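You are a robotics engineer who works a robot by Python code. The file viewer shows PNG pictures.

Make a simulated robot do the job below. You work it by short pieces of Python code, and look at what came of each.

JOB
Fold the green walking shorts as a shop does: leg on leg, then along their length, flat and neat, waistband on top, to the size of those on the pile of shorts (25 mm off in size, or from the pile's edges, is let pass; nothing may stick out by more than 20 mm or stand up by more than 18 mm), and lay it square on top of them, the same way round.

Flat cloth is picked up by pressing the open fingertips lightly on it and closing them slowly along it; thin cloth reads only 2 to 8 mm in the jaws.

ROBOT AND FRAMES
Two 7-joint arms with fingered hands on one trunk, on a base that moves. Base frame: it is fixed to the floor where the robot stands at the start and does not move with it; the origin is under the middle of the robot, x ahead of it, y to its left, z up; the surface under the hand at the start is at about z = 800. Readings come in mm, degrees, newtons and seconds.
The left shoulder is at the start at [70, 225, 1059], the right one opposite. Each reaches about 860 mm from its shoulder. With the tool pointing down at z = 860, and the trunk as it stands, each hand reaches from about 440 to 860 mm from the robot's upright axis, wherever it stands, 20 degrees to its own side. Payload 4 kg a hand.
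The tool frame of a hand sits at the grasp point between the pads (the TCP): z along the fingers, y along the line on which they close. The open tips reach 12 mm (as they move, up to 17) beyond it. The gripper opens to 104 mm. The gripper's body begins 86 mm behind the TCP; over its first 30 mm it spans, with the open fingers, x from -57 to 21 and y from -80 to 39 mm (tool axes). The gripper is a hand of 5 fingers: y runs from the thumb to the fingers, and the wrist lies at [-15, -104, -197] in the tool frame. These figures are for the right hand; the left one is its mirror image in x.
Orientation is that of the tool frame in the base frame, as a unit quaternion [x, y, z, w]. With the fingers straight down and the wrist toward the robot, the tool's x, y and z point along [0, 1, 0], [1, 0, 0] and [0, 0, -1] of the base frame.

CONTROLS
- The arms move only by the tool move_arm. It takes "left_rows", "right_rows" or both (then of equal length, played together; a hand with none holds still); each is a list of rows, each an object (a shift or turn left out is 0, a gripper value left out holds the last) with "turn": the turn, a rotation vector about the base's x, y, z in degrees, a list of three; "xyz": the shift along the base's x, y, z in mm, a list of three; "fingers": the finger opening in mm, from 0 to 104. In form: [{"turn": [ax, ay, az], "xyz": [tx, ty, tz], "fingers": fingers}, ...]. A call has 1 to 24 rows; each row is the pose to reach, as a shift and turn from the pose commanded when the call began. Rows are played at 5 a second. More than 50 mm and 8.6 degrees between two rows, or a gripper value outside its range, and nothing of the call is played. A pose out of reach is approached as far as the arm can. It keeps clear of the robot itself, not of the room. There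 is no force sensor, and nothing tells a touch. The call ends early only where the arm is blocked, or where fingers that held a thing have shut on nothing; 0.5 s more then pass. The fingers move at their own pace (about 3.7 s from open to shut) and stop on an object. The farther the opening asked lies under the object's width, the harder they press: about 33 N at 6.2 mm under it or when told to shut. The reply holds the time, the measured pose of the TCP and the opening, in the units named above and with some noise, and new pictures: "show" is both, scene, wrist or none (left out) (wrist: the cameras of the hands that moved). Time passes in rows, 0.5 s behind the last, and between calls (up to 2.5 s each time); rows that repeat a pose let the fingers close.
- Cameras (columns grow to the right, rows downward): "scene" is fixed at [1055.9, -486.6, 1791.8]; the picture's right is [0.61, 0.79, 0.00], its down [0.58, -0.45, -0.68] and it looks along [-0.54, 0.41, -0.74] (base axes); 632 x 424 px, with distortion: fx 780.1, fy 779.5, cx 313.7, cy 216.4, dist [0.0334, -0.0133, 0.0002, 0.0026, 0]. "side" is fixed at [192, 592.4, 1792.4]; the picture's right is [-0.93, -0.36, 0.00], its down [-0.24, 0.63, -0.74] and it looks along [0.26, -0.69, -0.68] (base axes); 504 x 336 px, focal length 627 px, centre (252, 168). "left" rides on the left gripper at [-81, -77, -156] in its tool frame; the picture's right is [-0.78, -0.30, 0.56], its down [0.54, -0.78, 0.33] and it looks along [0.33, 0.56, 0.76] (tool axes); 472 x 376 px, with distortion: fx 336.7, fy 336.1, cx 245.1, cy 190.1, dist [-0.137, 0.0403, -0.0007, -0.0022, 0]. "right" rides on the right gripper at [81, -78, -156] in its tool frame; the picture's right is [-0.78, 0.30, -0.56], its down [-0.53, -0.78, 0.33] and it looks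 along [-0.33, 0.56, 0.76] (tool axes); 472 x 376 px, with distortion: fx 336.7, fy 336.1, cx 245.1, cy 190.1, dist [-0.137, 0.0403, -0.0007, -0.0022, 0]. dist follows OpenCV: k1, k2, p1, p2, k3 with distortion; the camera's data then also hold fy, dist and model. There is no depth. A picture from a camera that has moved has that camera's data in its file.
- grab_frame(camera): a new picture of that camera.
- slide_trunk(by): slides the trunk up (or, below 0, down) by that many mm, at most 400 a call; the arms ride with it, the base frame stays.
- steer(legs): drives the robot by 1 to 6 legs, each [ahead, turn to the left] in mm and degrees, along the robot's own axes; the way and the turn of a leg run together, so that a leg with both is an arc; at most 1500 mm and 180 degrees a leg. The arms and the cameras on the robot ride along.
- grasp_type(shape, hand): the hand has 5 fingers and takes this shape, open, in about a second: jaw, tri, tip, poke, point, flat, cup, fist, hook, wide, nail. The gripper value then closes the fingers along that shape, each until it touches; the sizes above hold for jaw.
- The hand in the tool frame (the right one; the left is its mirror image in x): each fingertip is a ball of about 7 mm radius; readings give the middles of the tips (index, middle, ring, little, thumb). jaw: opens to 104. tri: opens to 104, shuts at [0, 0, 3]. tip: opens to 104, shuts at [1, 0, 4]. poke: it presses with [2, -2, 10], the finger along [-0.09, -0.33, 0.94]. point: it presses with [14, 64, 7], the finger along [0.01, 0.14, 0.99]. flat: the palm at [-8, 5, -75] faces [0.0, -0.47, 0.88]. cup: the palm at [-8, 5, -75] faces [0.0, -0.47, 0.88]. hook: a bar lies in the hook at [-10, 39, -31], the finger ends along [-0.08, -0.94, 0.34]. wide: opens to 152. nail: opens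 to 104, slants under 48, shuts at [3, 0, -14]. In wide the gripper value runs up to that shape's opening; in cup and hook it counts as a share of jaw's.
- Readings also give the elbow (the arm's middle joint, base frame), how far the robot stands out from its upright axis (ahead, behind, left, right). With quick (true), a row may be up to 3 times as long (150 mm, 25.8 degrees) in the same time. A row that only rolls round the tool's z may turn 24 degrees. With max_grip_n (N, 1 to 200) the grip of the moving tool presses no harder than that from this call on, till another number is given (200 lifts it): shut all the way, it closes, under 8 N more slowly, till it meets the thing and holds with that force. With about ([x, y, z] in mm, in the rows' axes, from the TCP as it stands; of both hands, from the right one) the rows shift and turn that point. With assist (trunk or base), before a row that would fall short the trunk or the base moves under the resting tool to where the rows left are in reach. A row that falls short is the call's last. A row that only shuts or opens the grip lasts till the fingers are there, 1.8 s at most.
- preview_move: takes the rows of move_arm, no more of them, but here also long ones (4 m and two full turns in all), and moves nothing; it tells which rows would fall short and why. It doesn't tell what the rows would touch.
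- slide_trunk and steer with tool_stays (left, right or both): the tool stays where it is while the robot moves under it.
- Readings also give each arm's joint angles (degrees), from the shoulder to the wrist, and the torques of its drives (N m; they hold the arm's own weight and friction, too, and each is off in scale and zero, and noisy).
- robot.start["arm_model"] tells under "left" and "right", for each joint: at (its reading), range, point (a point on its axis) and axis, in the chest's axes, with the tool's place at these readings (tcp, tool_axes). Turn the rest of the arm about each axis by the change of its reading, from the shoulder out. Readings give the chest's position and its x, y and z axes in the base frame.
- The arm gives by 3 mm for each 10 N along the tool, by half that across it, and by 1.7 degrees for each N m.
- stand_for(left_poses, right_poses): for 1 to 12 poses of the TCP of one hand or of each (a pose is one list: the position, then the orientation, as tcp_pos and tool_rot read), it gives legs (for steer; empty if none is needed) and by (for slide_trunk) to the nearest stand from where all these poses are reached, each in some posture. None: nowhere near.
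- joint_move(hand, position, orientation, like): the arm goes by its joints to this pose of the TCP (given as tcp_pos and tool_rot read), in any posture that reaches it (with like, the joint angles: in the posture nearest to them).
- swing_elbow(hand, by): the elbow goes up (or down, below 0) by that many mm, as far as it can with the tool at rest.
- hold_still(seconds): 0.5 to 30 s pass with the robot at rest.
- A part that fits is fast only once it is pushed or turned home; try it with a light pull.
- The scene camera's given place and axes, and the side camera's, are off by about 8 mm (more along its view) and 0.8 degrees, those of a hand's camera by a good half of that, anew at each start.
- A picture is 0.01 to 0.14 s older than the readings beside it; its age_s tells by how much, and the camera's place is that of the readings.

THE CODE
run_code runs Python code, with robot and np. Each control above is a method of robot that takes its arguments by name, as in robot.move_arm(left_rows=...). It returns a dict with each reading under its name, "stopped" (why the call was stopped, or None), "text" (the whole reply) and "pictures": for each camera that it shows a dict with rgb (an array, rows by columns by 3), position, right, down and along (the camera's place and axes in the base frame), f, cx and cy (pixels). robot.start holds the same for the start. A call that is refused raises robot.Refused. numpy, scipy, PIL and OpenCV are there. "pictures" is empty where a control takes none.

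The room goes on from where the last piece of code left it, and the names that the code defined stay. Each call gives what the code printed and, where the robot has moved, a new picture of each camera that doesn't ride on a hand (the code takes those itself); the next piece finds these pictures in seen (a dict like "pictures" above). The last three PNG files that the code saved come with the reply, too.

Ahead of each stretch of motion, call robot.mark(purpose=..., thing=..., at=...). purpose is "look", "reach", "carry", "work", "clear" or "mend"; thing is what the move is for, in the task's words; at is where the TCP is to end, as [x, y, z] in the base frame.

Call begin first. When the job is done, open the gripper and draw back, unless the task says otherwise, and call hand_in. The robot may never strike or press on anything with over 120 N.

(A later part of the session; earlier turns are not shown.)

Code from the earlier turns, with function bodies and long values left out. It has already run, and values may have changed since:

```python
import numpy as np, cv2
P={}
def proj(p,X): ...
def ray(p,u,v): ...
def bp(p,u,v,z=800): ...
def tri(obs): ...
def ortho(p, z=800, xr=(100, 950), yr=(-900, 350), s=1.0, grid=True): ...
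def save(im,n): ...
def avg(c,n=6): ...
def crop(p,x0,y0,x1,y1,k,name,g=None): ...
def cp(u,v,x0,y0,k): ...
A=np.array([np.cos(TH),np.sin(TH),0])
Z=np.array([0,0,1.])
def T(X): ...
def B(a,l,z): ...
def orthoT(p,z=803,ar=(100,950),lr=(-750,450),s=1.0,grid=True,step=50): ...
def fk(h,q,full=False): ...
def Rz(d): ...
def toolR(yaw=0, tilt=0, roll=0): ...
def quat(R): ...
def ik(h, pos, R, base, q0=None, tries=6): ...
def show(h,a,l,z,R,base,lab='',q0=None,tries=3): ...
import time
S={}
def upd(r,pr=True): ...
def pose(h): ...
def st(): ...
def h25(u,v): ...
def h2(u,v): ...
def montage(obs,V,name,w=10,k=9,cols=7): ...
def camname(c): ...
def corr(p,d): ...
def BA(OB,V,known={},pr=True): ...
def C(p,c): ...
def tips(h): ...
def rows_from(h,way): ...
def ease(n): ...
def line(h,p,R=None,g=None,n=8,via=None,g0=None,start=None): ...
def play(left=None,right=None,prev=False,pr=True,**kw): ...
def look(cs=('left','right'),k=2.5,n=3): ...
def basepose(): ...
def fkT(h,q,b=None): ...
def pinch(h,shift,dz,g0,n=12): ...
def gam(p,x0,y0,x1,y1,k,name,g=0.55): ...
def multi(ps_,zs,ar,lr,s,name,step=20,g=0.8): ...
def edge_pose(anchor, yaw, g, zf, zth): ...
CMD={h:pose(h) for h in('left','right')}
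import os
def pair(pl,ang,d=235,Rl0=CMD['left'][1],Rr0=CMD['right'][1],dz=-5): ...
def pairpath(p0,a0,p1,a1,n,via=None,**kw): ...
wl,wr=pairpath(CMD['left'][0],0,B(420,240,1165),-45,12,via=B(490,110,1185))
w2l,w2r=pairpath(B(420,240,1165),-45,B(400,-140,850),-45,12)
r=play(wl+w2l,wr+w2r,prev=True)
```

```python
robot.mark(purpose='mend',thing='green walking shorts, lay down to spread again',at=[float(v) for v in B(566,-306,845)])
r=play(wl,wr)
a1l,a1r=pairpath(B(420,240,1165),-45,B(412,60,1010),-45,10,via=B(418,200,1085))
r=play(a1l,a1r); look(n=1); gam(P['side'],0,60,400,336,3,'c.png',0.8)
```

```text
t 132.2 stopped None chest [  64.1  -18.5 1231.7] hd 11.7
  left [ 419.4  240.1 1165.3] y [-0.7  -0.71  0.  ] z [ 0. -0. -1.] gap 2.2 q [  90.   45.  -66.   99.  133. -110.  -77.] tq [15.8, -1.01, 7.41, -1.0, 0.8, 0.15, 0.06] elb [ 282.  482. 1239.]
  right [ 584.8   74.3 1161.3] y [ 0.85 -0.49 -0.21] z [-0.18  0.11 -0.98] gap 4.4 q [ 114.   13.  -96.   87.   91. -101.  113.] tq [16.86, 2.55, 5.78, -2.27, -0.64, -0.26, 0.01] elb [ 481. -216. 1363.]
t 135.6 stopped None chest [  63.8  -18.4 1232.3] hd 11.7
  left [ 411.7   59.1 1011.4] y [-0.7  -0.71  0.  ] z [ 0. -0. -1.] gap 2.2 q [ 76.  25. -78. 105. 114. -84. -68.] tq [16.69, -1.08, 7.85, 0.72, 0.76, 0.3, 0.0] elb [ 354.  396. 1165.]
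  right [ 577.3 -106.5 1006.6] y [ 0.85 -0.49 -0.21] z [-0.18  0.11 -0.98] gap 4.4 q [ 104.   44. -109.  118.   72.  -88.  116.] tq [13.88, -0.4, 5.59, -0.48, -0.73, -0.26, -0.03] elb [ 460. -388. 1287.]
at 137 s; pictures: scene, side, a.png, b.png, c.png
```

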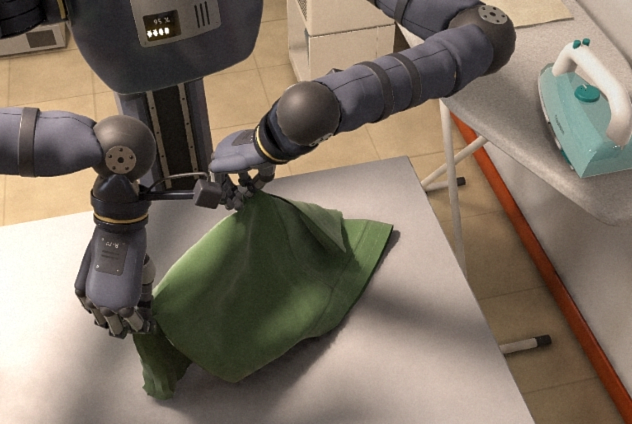

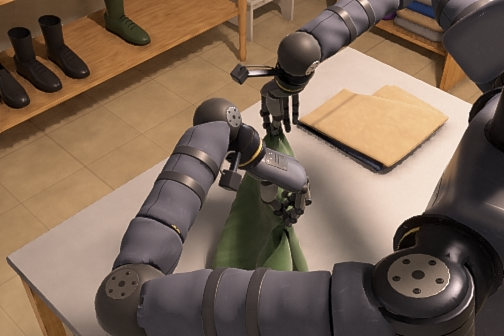

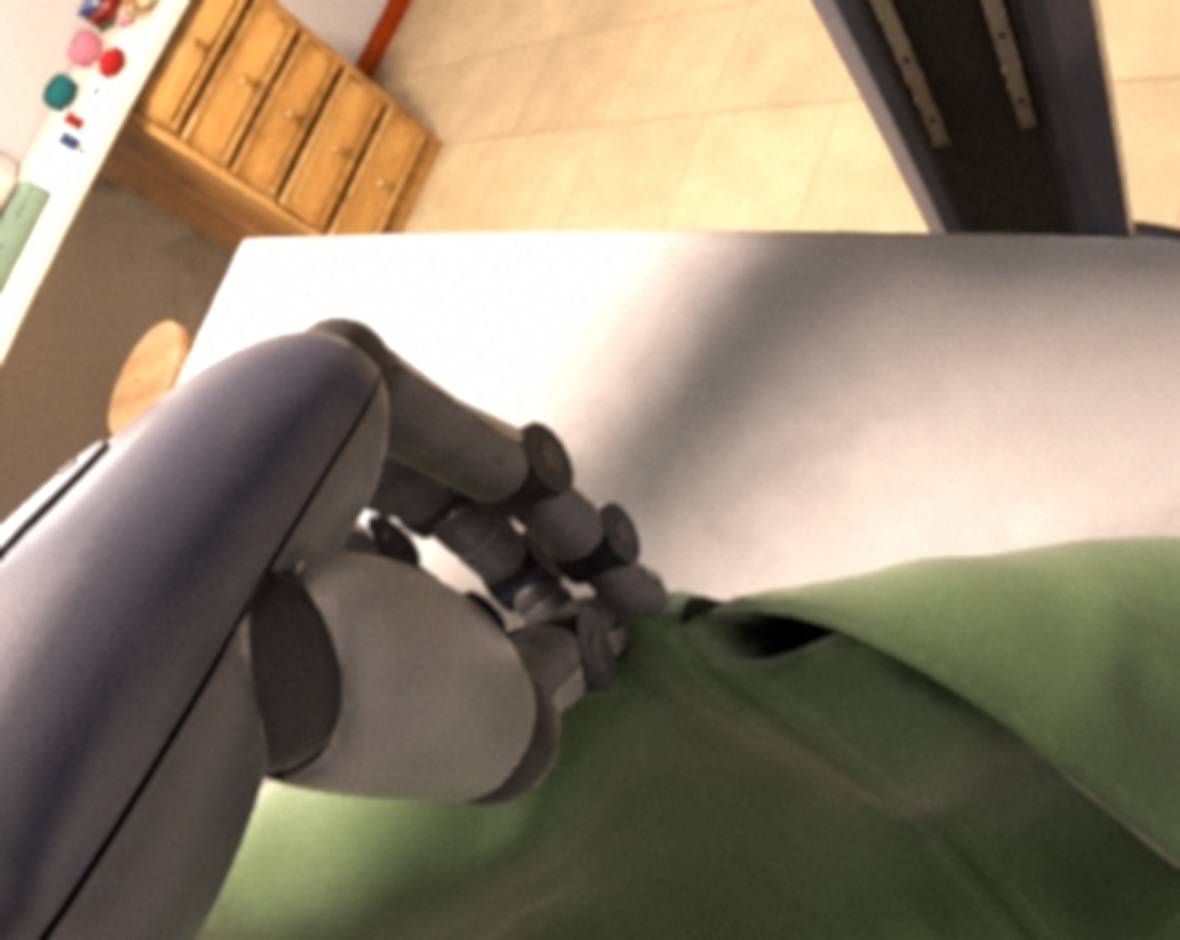

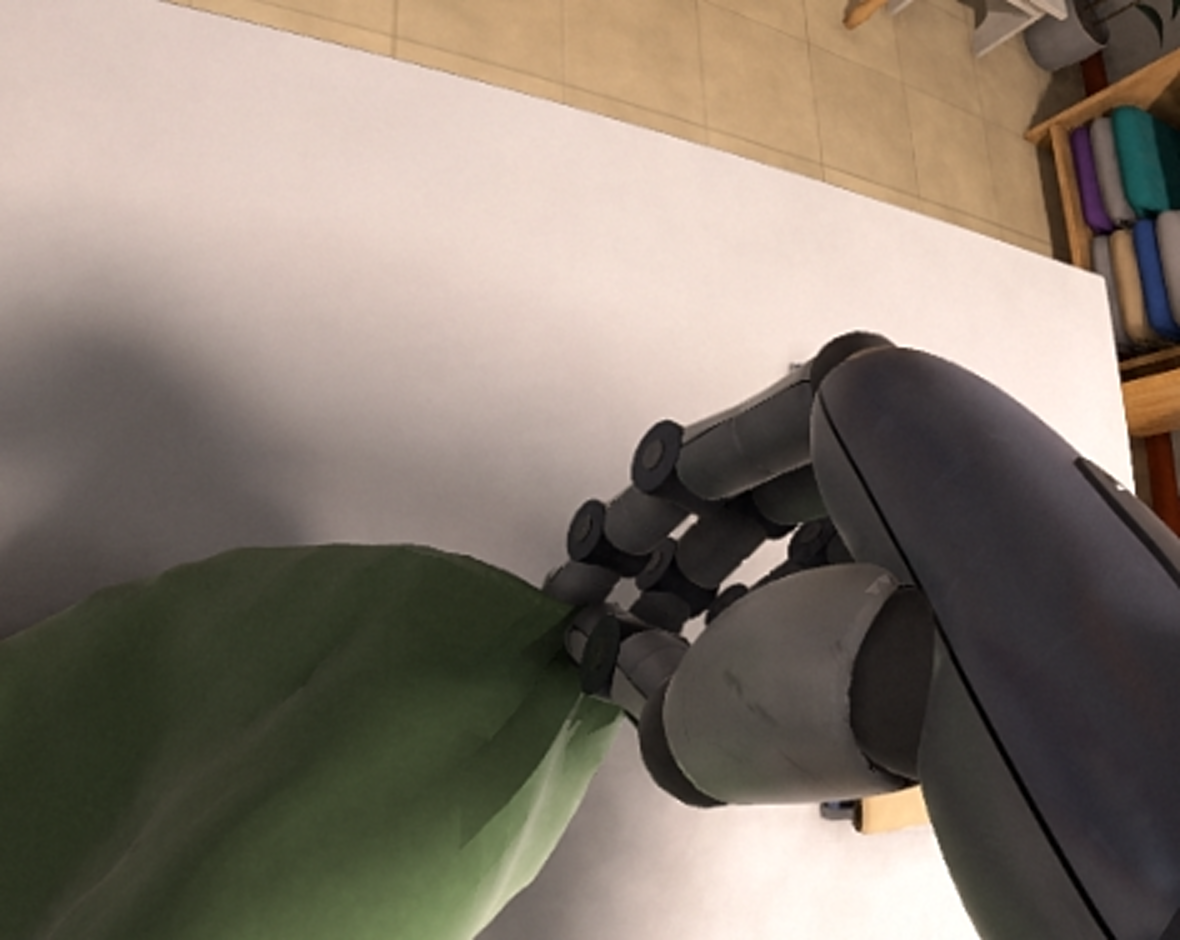

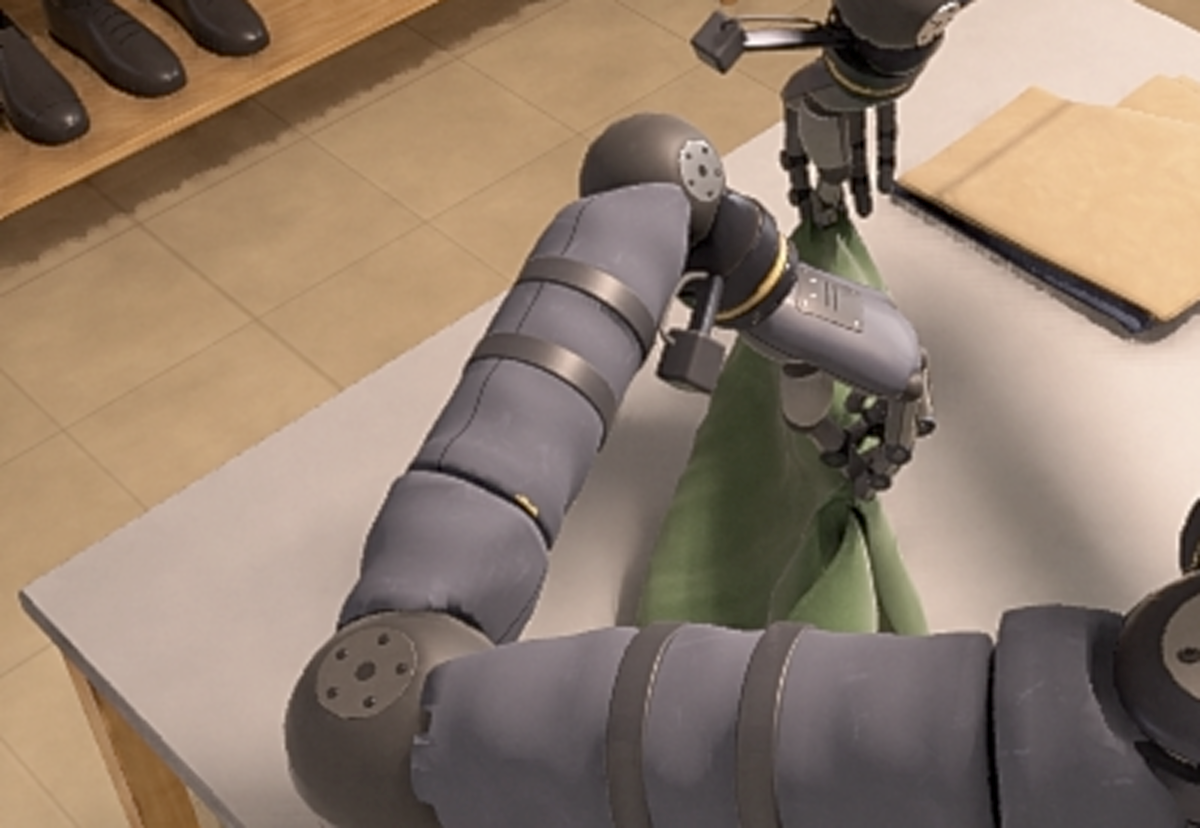

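```python
a2l,a2r=pairpath(B(412,60,1010),-45,B(375,-90,850),-45,10,via=B(395,-30,950))
r=play(a2l,a2r); look(n=1); save(orthoT(C(P['scene'],'scene'),808,(150,800),(-400,400),1.5),'c.png')
```

```text
t 139.8 stopped None chest [  63.6  -18.6 1231. ] hd 11.7
  left [374.4 -90.1 851.2] y [-0.71 -0.71 -0.  ] z [ 0. -0. -1.] gap 2.2 q [ 62.   3. -92.  90.  95. -68. -65.] tq [14.35, -3.57, 7.33, 2.88, 0.59, 0.31, -0.02] elb [ 373.  271. 1076.]
  right [ 539.7 -256.7  846.9] y [ 0.85 -0.49 -0.21] z [-0.18  0.1  -0.98] gap 4.4 q [  89.   67. -124.  122.   43.  -68.  113.] tq [10.87, 0.54, 4.8, 1.24, -0.67, -0.41, 0.02] elb [ 378. -488. 1218.]
at 140 s; pictures: scene, side, a.png, b.png, c.png
```

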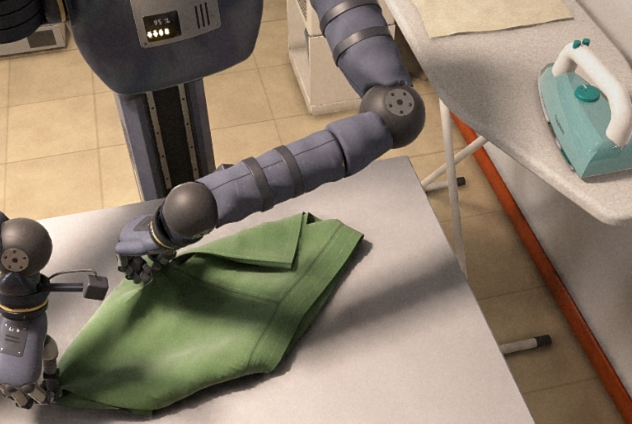

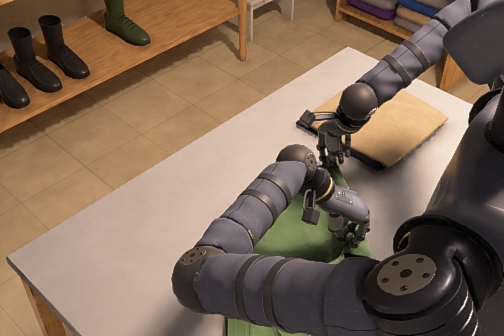

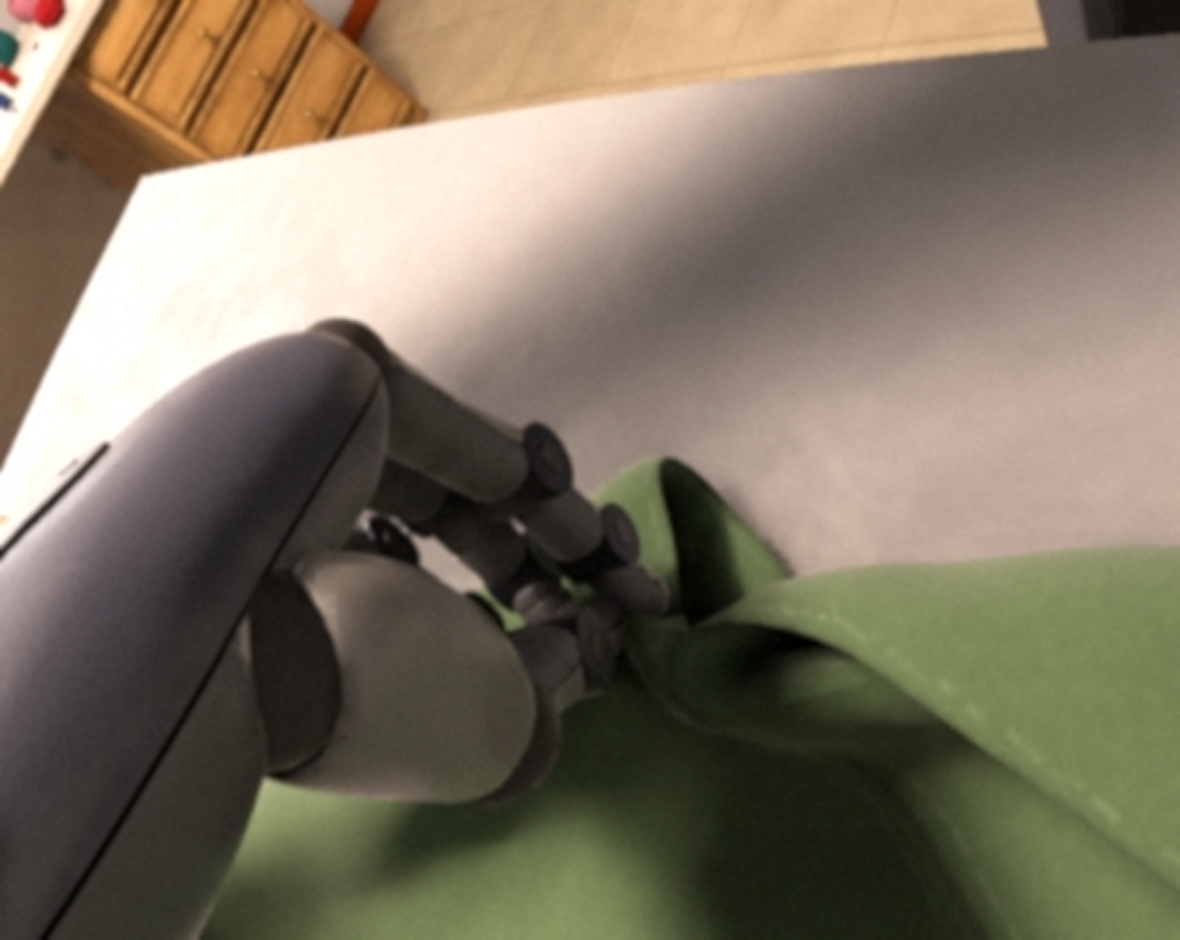

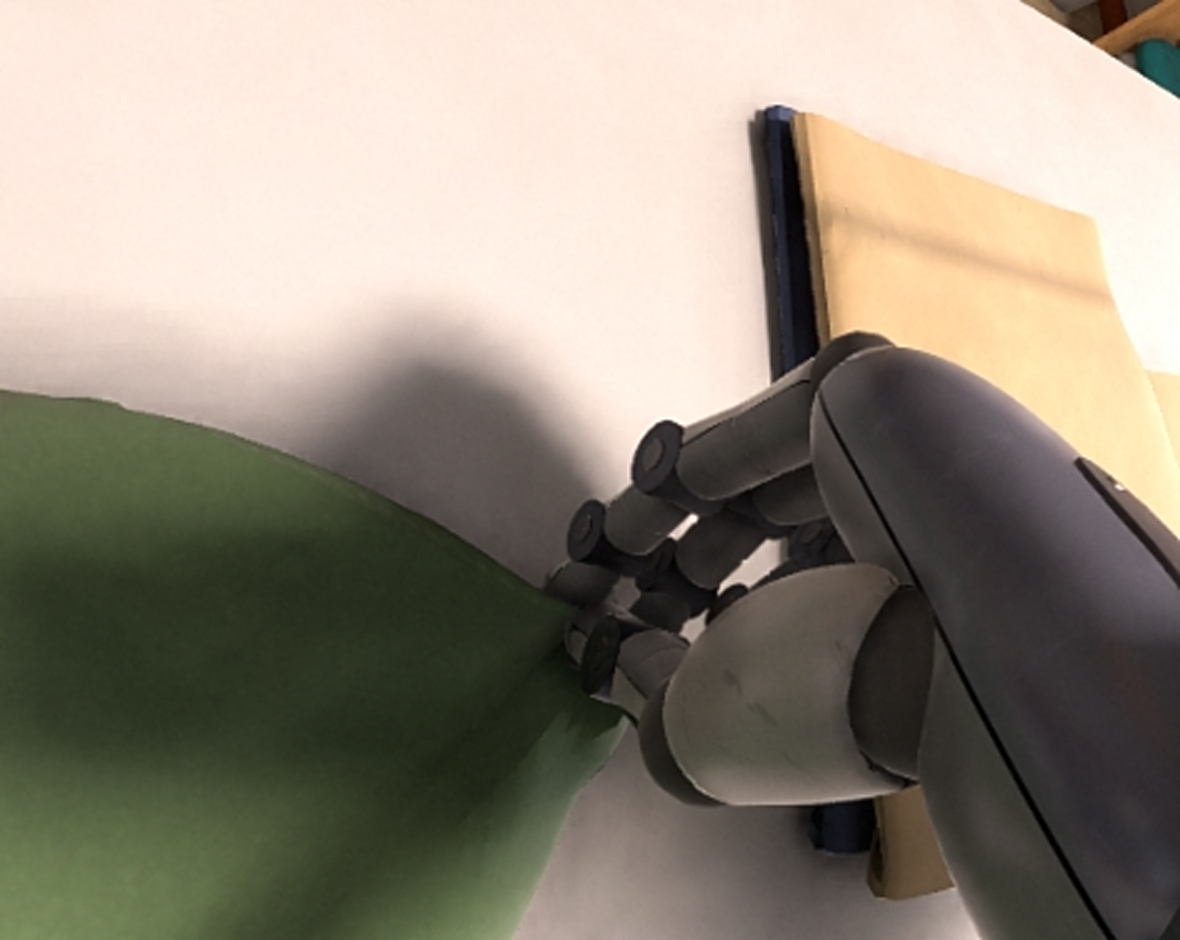

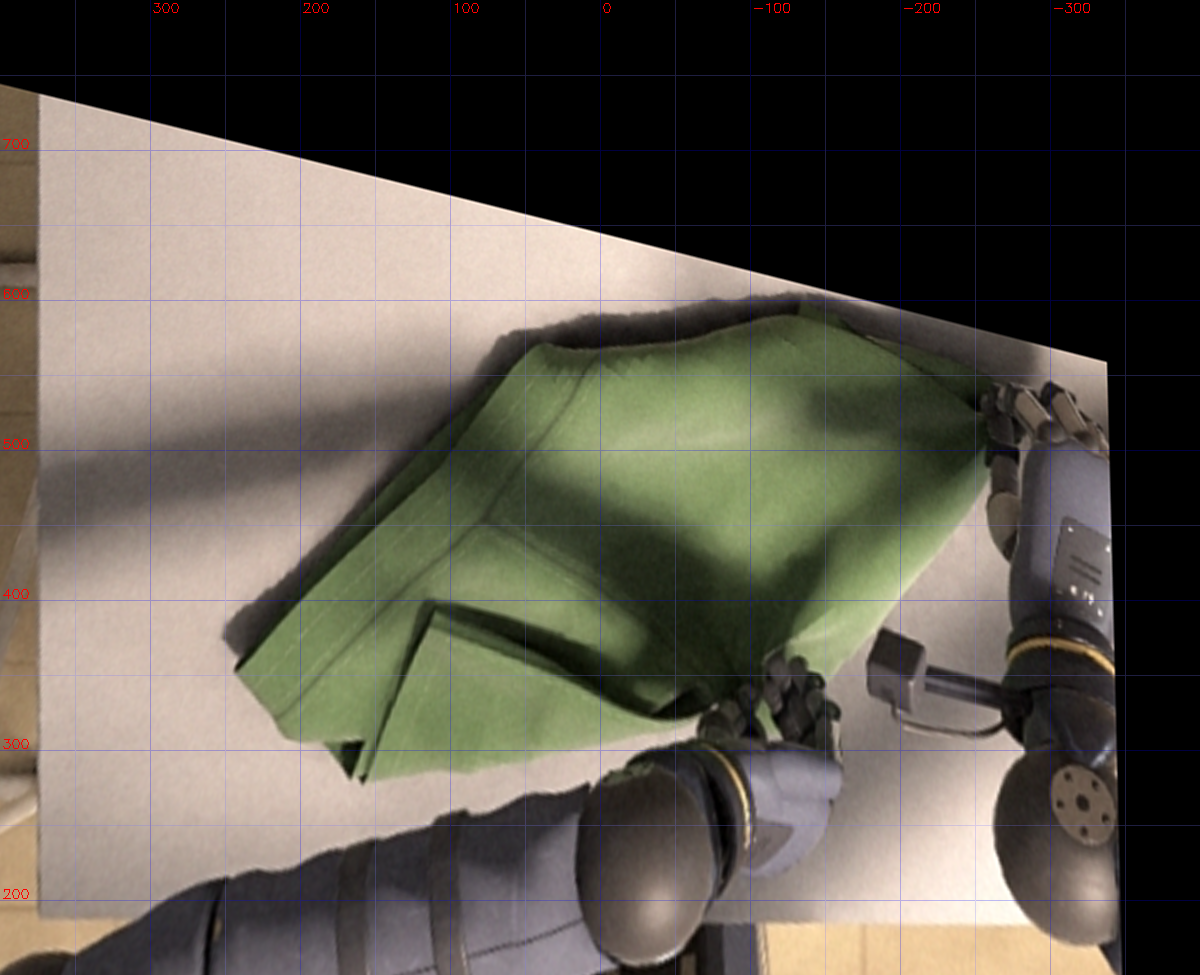

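```python
robot.mark(purpose='mend',thing='green walking shorts, let go and reach for the waistband corner',at=[float(v) for v in B(360,215,900)])
def yawpath(h,p1,y0,y1,t0,t1,g0,g1,n,via=None,start=None):
    p0=CMD[h][0] if start is None else start; out=[]
    for i,s in enumerate(ease(n)):
        u=(i+1)/n
        q=p0+(p1-p0)*s if via is None else (1-s)**2*p0+2*s*(1-s)*via+s*s*p1
        out.append((q,toolR(y0+(y1-y0)*u,t0+(t1-t0)*u),g0+(g1-g0)*u))
    return out
ol=[(CMD['left'][0]-Z*d,CMD['left'][1],g) for d,g in((3,8),(6,16),(6,24),(6,32),(0,38),(-15,42))]
orr=[(CMD['right'][0]-Z*d,CMD['right'][1],g) for d,g in((3,8),(6,16),(6,24),(6,32),(0,38),(-15,42))]
r=play(ol,orr,pr=False)
wl=yawpath('left',B(560,270,960),-135,40,0,0,42,55,22,via=B(420,0,1020))
wr=yawpath('right',B(650,-150,980),-30,35,-12,0,42,55,22,via=B(560,-250,1000))
r=play(wl,wr,prev=True)
if 'every row' in r['text']:
    r=play(wl,wr,pr=False)
    r=upd(robot.steer(legs=[[-230,0]])); CMD={h:pose(h) for h in('left','right')}
    look(n=2); save(orthoT(C(P['scene'],'scene'),812,(150,800),(-400,400),1.5),'c.png')
```

```text
every row is in reach
left fingertips at the last pose, as now bent (base frame): [[649.0, 33.0, 957.0], [644.0, 49.0, 957.0], [640.0, 65.0, 961.0], [637.0, 79.0, 973.0], [594.0, 22.0, 958.0]]
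right fingertips at the last pose, as now bent (base frame): [[565.0, -380.0, 978.0], [568.0, -396.0, 978.0], [573.0, -412.0, 982.0], [578.0, -426.0, 994.0], [510.0, -397.0, 979.0]]
t 150.0 stopped None chest [-163.9  -66.1 1231.4] hd 11.8
  left [332.  223.3 961.6] y [0.77 0.64 0.  ] z [ 0.01 -0.   -1.  ] gap 54.0 q [  64.   40.  -72.  112.   34. -100.   90.] tq [15.88, 1.29, 7.23, 1.95, -0.81, 0.11, 0.04] elb [  53.  413. 1120.]
  right [ 421.9 -196.2  982.2] y [0.82 0.57 0.01] z [ 0.01  0.   -1.  ] gap 54.4 q [ 105.   62. -118.  111.   69.  -41.   37.] tq [13.18, -1.82, 6.8, 0.14, -0.44, 0.64, 0.05] elb [ 175. -512. 1267.]
at 150 s; pictures: scene, side, a.png, b.png, c.png
```

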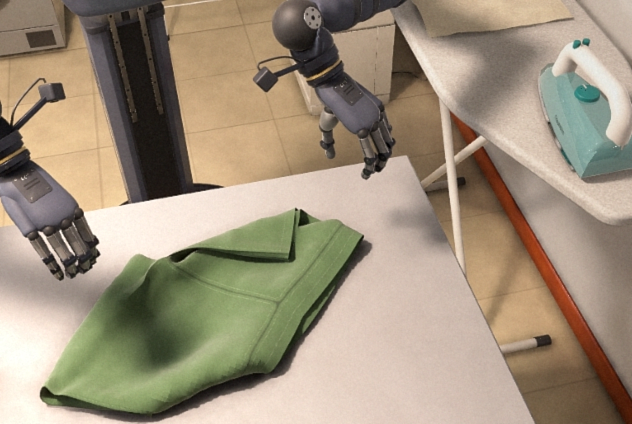

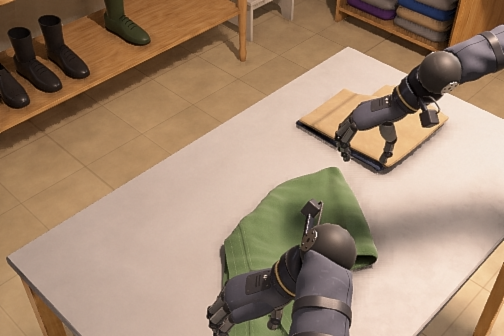

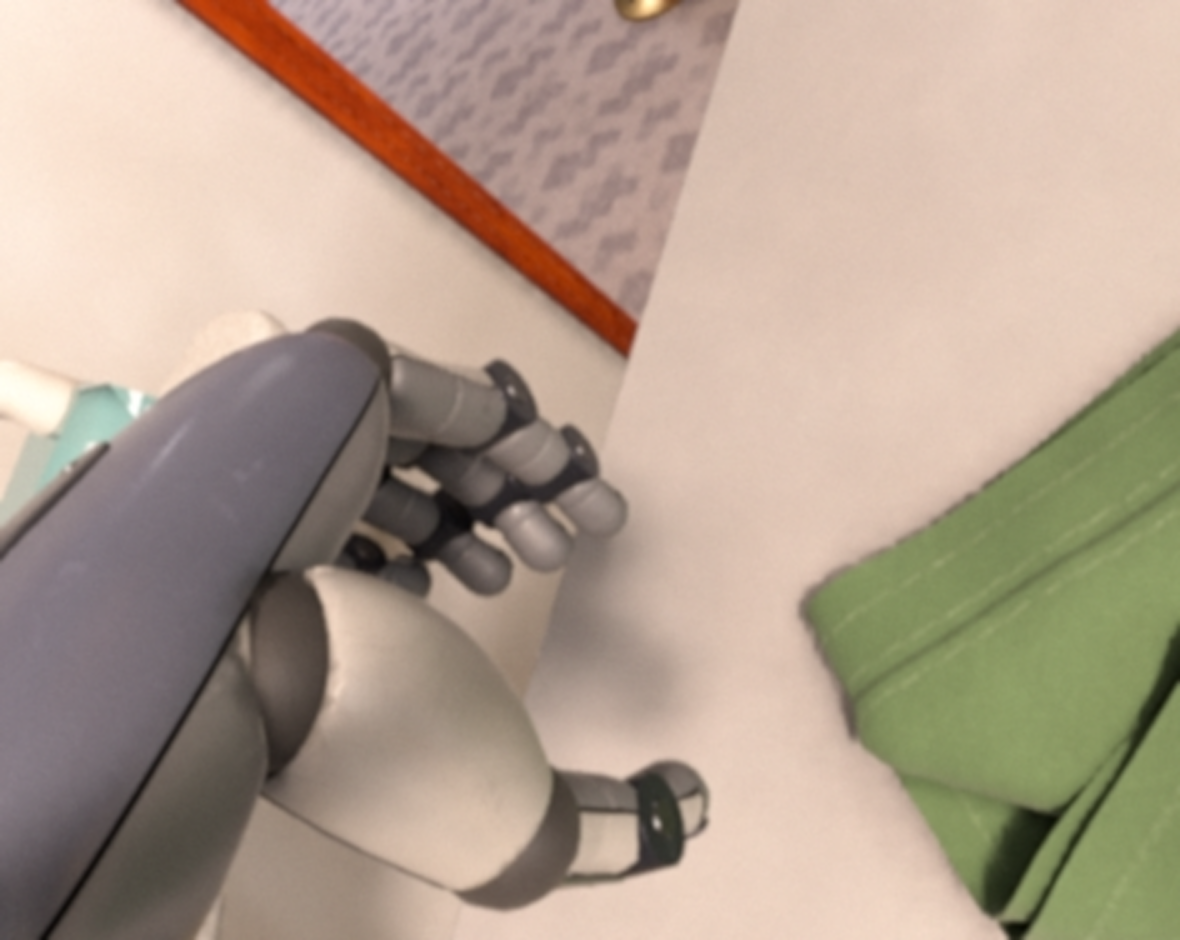

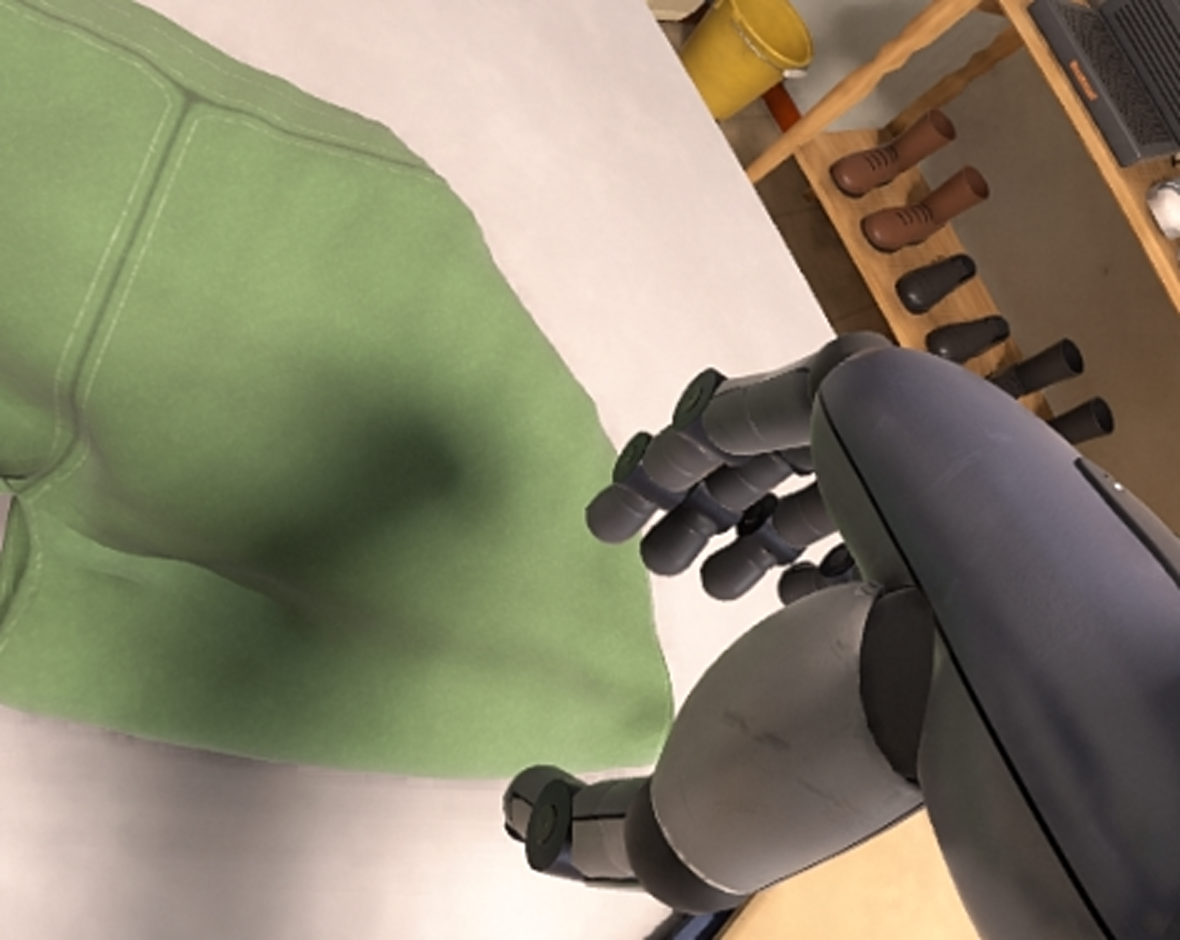

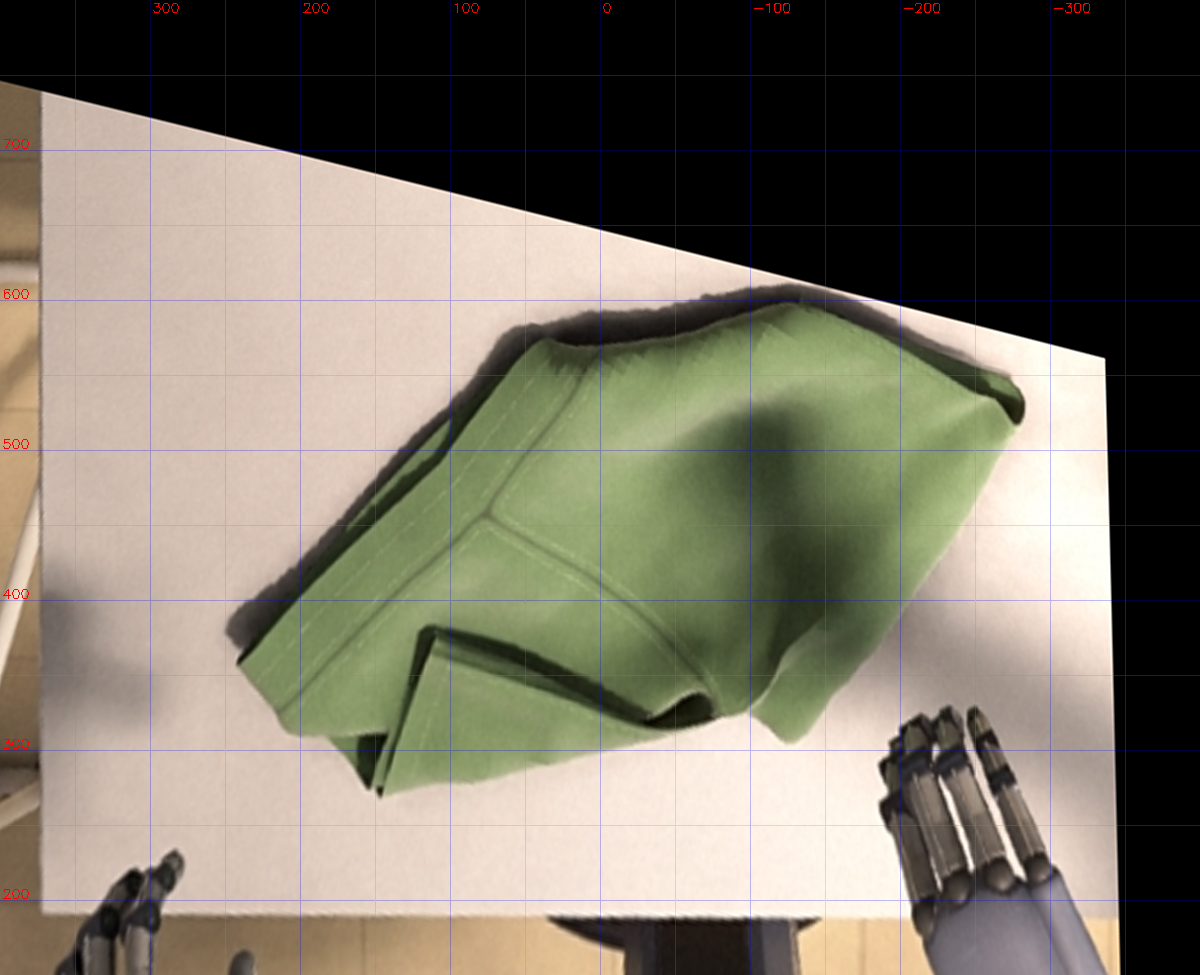

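```python
cams={c:C(P[c],c) for c in P}
sc=proj(cams['scene'],B(358,242,812)); print(sc)
X,e=tri([(cams['left'],*h25(806,603)),(cams['scene'],*sc)]); print(T(X),e)
X,e=tri([(cams['left'],*h25(855,702)),(cams['scene'],*proj(cams['scene'],B(324,215,812)))]); print(T(X),e)
multi([cams['left'],cams['scene']],[810,825],(290,460),(130,290),3.2,'a.png',10)
gam(P['scene'],230,195,390,390,5,'b.png',0.7)
```

```text
[363.03294373 235.14769016]
[368.04925186 239.57041384 824.91753138] [1.112761112960775, 1.112761112960773]
[337.13809203 212.05787807 827.84045662] [0.9691329088066364, 0.9691329088066479]
at 150 s; pictures: a.png, b.png
```

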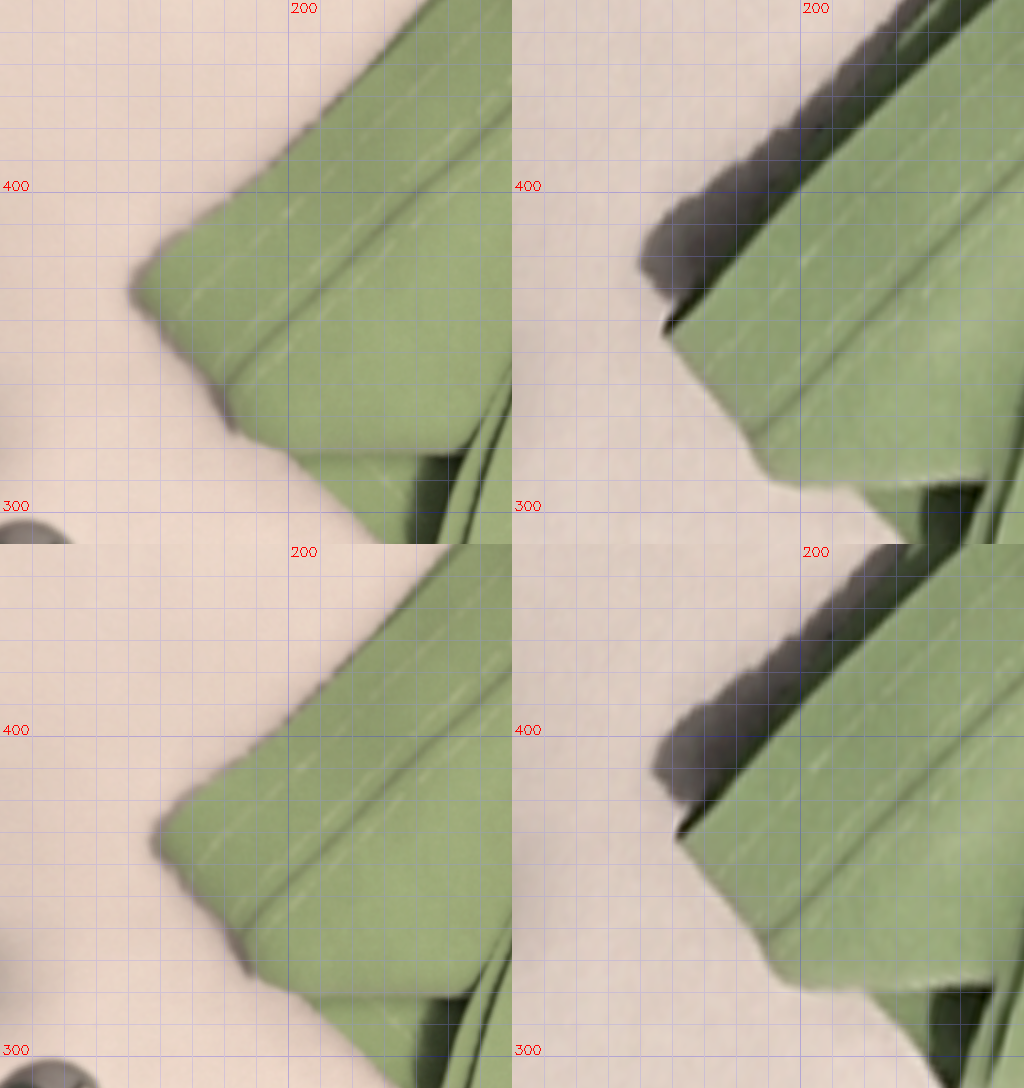

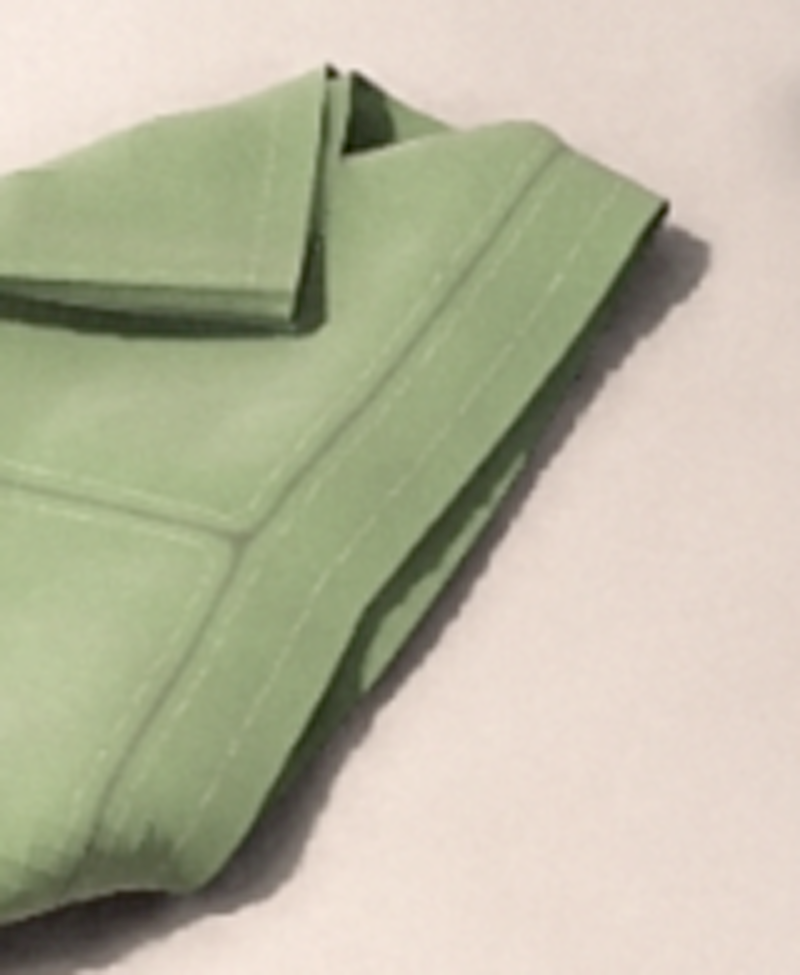

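```python
def fpose(F,R,g): return (F-R@np.array([0,g/2+7,4.]),R,g)
def tpose(Tb,R,g): return (Tb-R@np.array([0,-(g/2+7.5),3.2]),R,g)
e_=B(0.73,-0.68,0); n_=B(-0.68,-0.73,0)
F=B(368,240,810)+25*e_+18*n_; Rl=toolR(47,-40)
robot.mark(purpose='mend',thing='green walking shorts, left waistband corner',at=[float(v) for v in fpose(F,Rl,0)[0]])
p0=fpose(F-40*n_,Rl,40)[0]
wl=line('left',p0,Rl,40,9,via=p0+Z*60,g0=54)
wl+=[fpose(F-d*n_,Rl,40) for d in (30,20,10,3,0)]
r=play(left=wl,prev=True)
if 'every row' in r['text']:
    r=play(left=wl); look(('left',),n=1); gam(P['scene'],260,150,440,330,5,'b.png',0.7)
```

```text
every row is in reach
left fingertips at the last pose, as now bent (base frame): [[434.0, 44.0, 805.0], [427.0, 59.0, 805.0], [424.0, 75.0, 807.0], [426.0, 94.0, 815.0], [384.0, 28.0, 850.0]]
t 153.1 stopped None chest [-162.6  -65.8 1231.3] hd 11.8
  left [362.1 197.7 829.3] y [ 0.52  0.56 -0.64] z [-0.44 -0.47 -0.77] gap 40.3 q [ 58.  25. -64.  65.  62. -88.  69.] tq [18.39, 1.08, 6.14, 2.82, 0.05, 0.01, -0.04] elb [  92.  344. 1075.]
  right [ 422.9 -195.8  981.5] y [0.82 0.57 0.  ] z [ 0. -0. -1.] gap 54.4 q [ 105.   62. -118.  111.   69.  -41.   37.] tq [13.35, -2.11, 6.54, 0.05, -0.38, 0.63, -0.07] elb [ 175. -512. 1267.]
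at 153 s; pictures: scene, side, a.png, b.png
```

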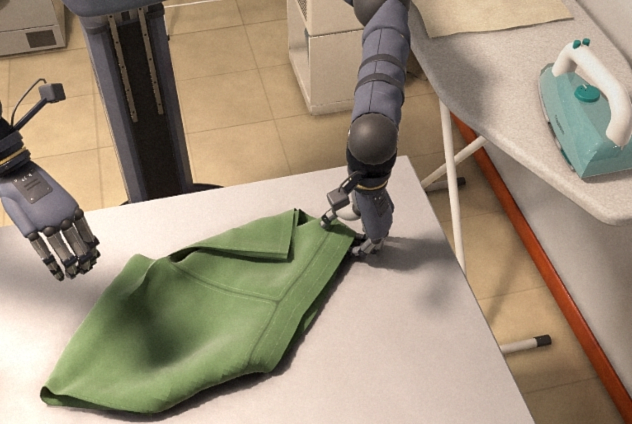

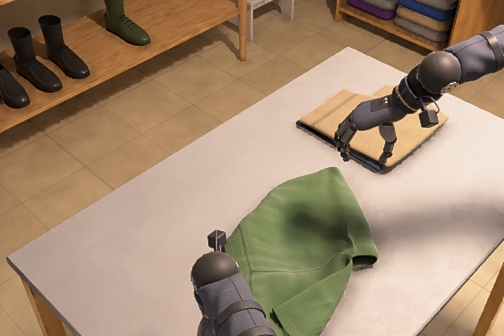

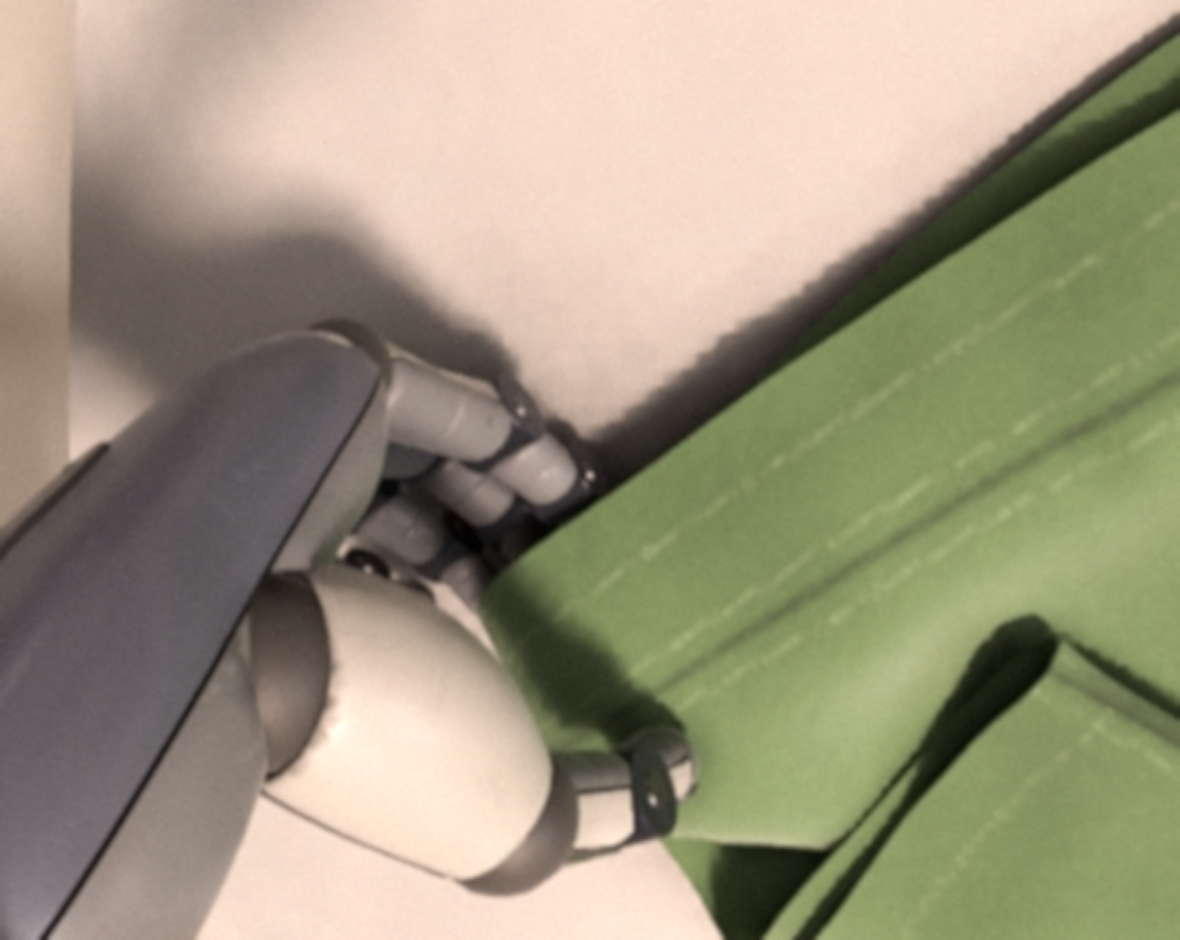

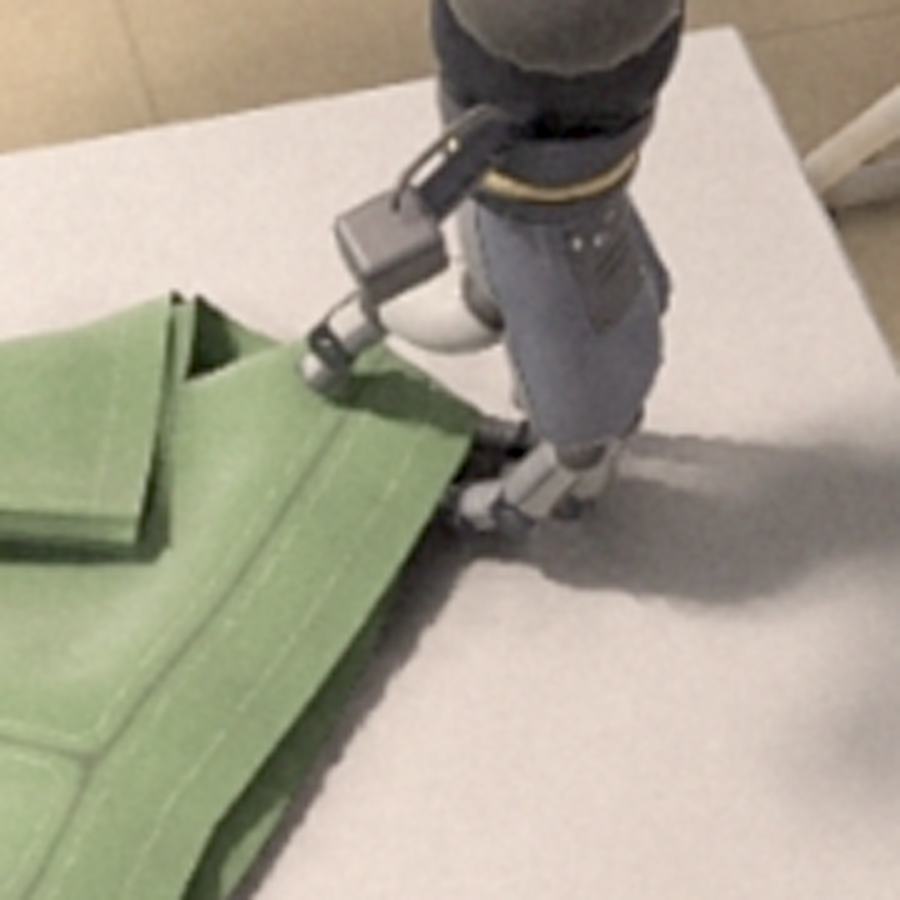

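```python
wl=[fpose(F+5*n_*s+Z*8*s,Rl,40*(1-s)) for s in np.linspace(0.125,1,8)]; wl+=[wl[-1]]*3
r=play(left=wl); print(S['left_fingertips'])
if S['left_finger_gap']>0.8:
    robot.mark(purpose='mend',thing='green walking shorts, draw the waistband out',at=[float(v) for v in B(215,290,880)])
    wl=line('left',B(215,290,880),toolR(45,-20),None,12,via=B(330,235,880))
    r=play(left=wl); look(n=1); save(orthoT(C(P['scene'],'scene'),812,(100,750),(-400,400),1.5),'c.png')
```

```text
t 155.8 stopped None chest [-162.7  -65.9 1231.3] hd 11.8
  left [369.6 204.1 824.7] y [ 0.52  0.56 -0.64] z [-0.44 -0.47 -0.77] gap 3.7 q [ 58.  24. -64.  62.  62. -87.  67.] tq [18.74, 1.08, 5.71, 2.78, -0.11, 0.02, 0.0] elb [  96.  339. 1076.]
  right [ 422.9 -195.9  981.5] y [0.82 0.57 0.  ] z [ 0. -0. -1.] gap 54.4 q [ 105.   62. -118.  111.   69.  -41.   37.] tq [13.05, -2.5, 6.61, -0.24, -0.37, 0.68, -0.01] elb [ 175. -512. 1267.]
[[-4.7, 15.1, 5.6], [11.0, 0.3, -1.6], [27.6, 4.1, 0.1], [43.2, 6.5, -12.6], [-3.3, 4.9, -2.5]]
t 158.6 stopped None chest [-162.9  -65.8 1230.7] hd 11.8
  left [215.4 289.9 879.3] y [ 0.66  0.67 -0.34] z [-0.24 -0.24 -0.94] gap 1.9 q [ 48.  60. -64. 118.  50. -88.  87.] tq [11.96, 5.44, 6.78, 1.81, -0.49, -0.15, -0.02] elb [ -61.  468. 1116.]
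  right [ 422.7 -195.9  981.6] y [0.82 0.57 0.  ] z [ 0. -0. -1.] gap 54.4 q [ 105.   62. -118.  111.   69.  -41.   37.] tq [12.95, -1.86, 6.92, -0.13, -0.47, 0.58, 0.02] elb [ 175. -512. 1266.]
at 159 s; pictures: scene, side, a.png, b.png, c.png
```

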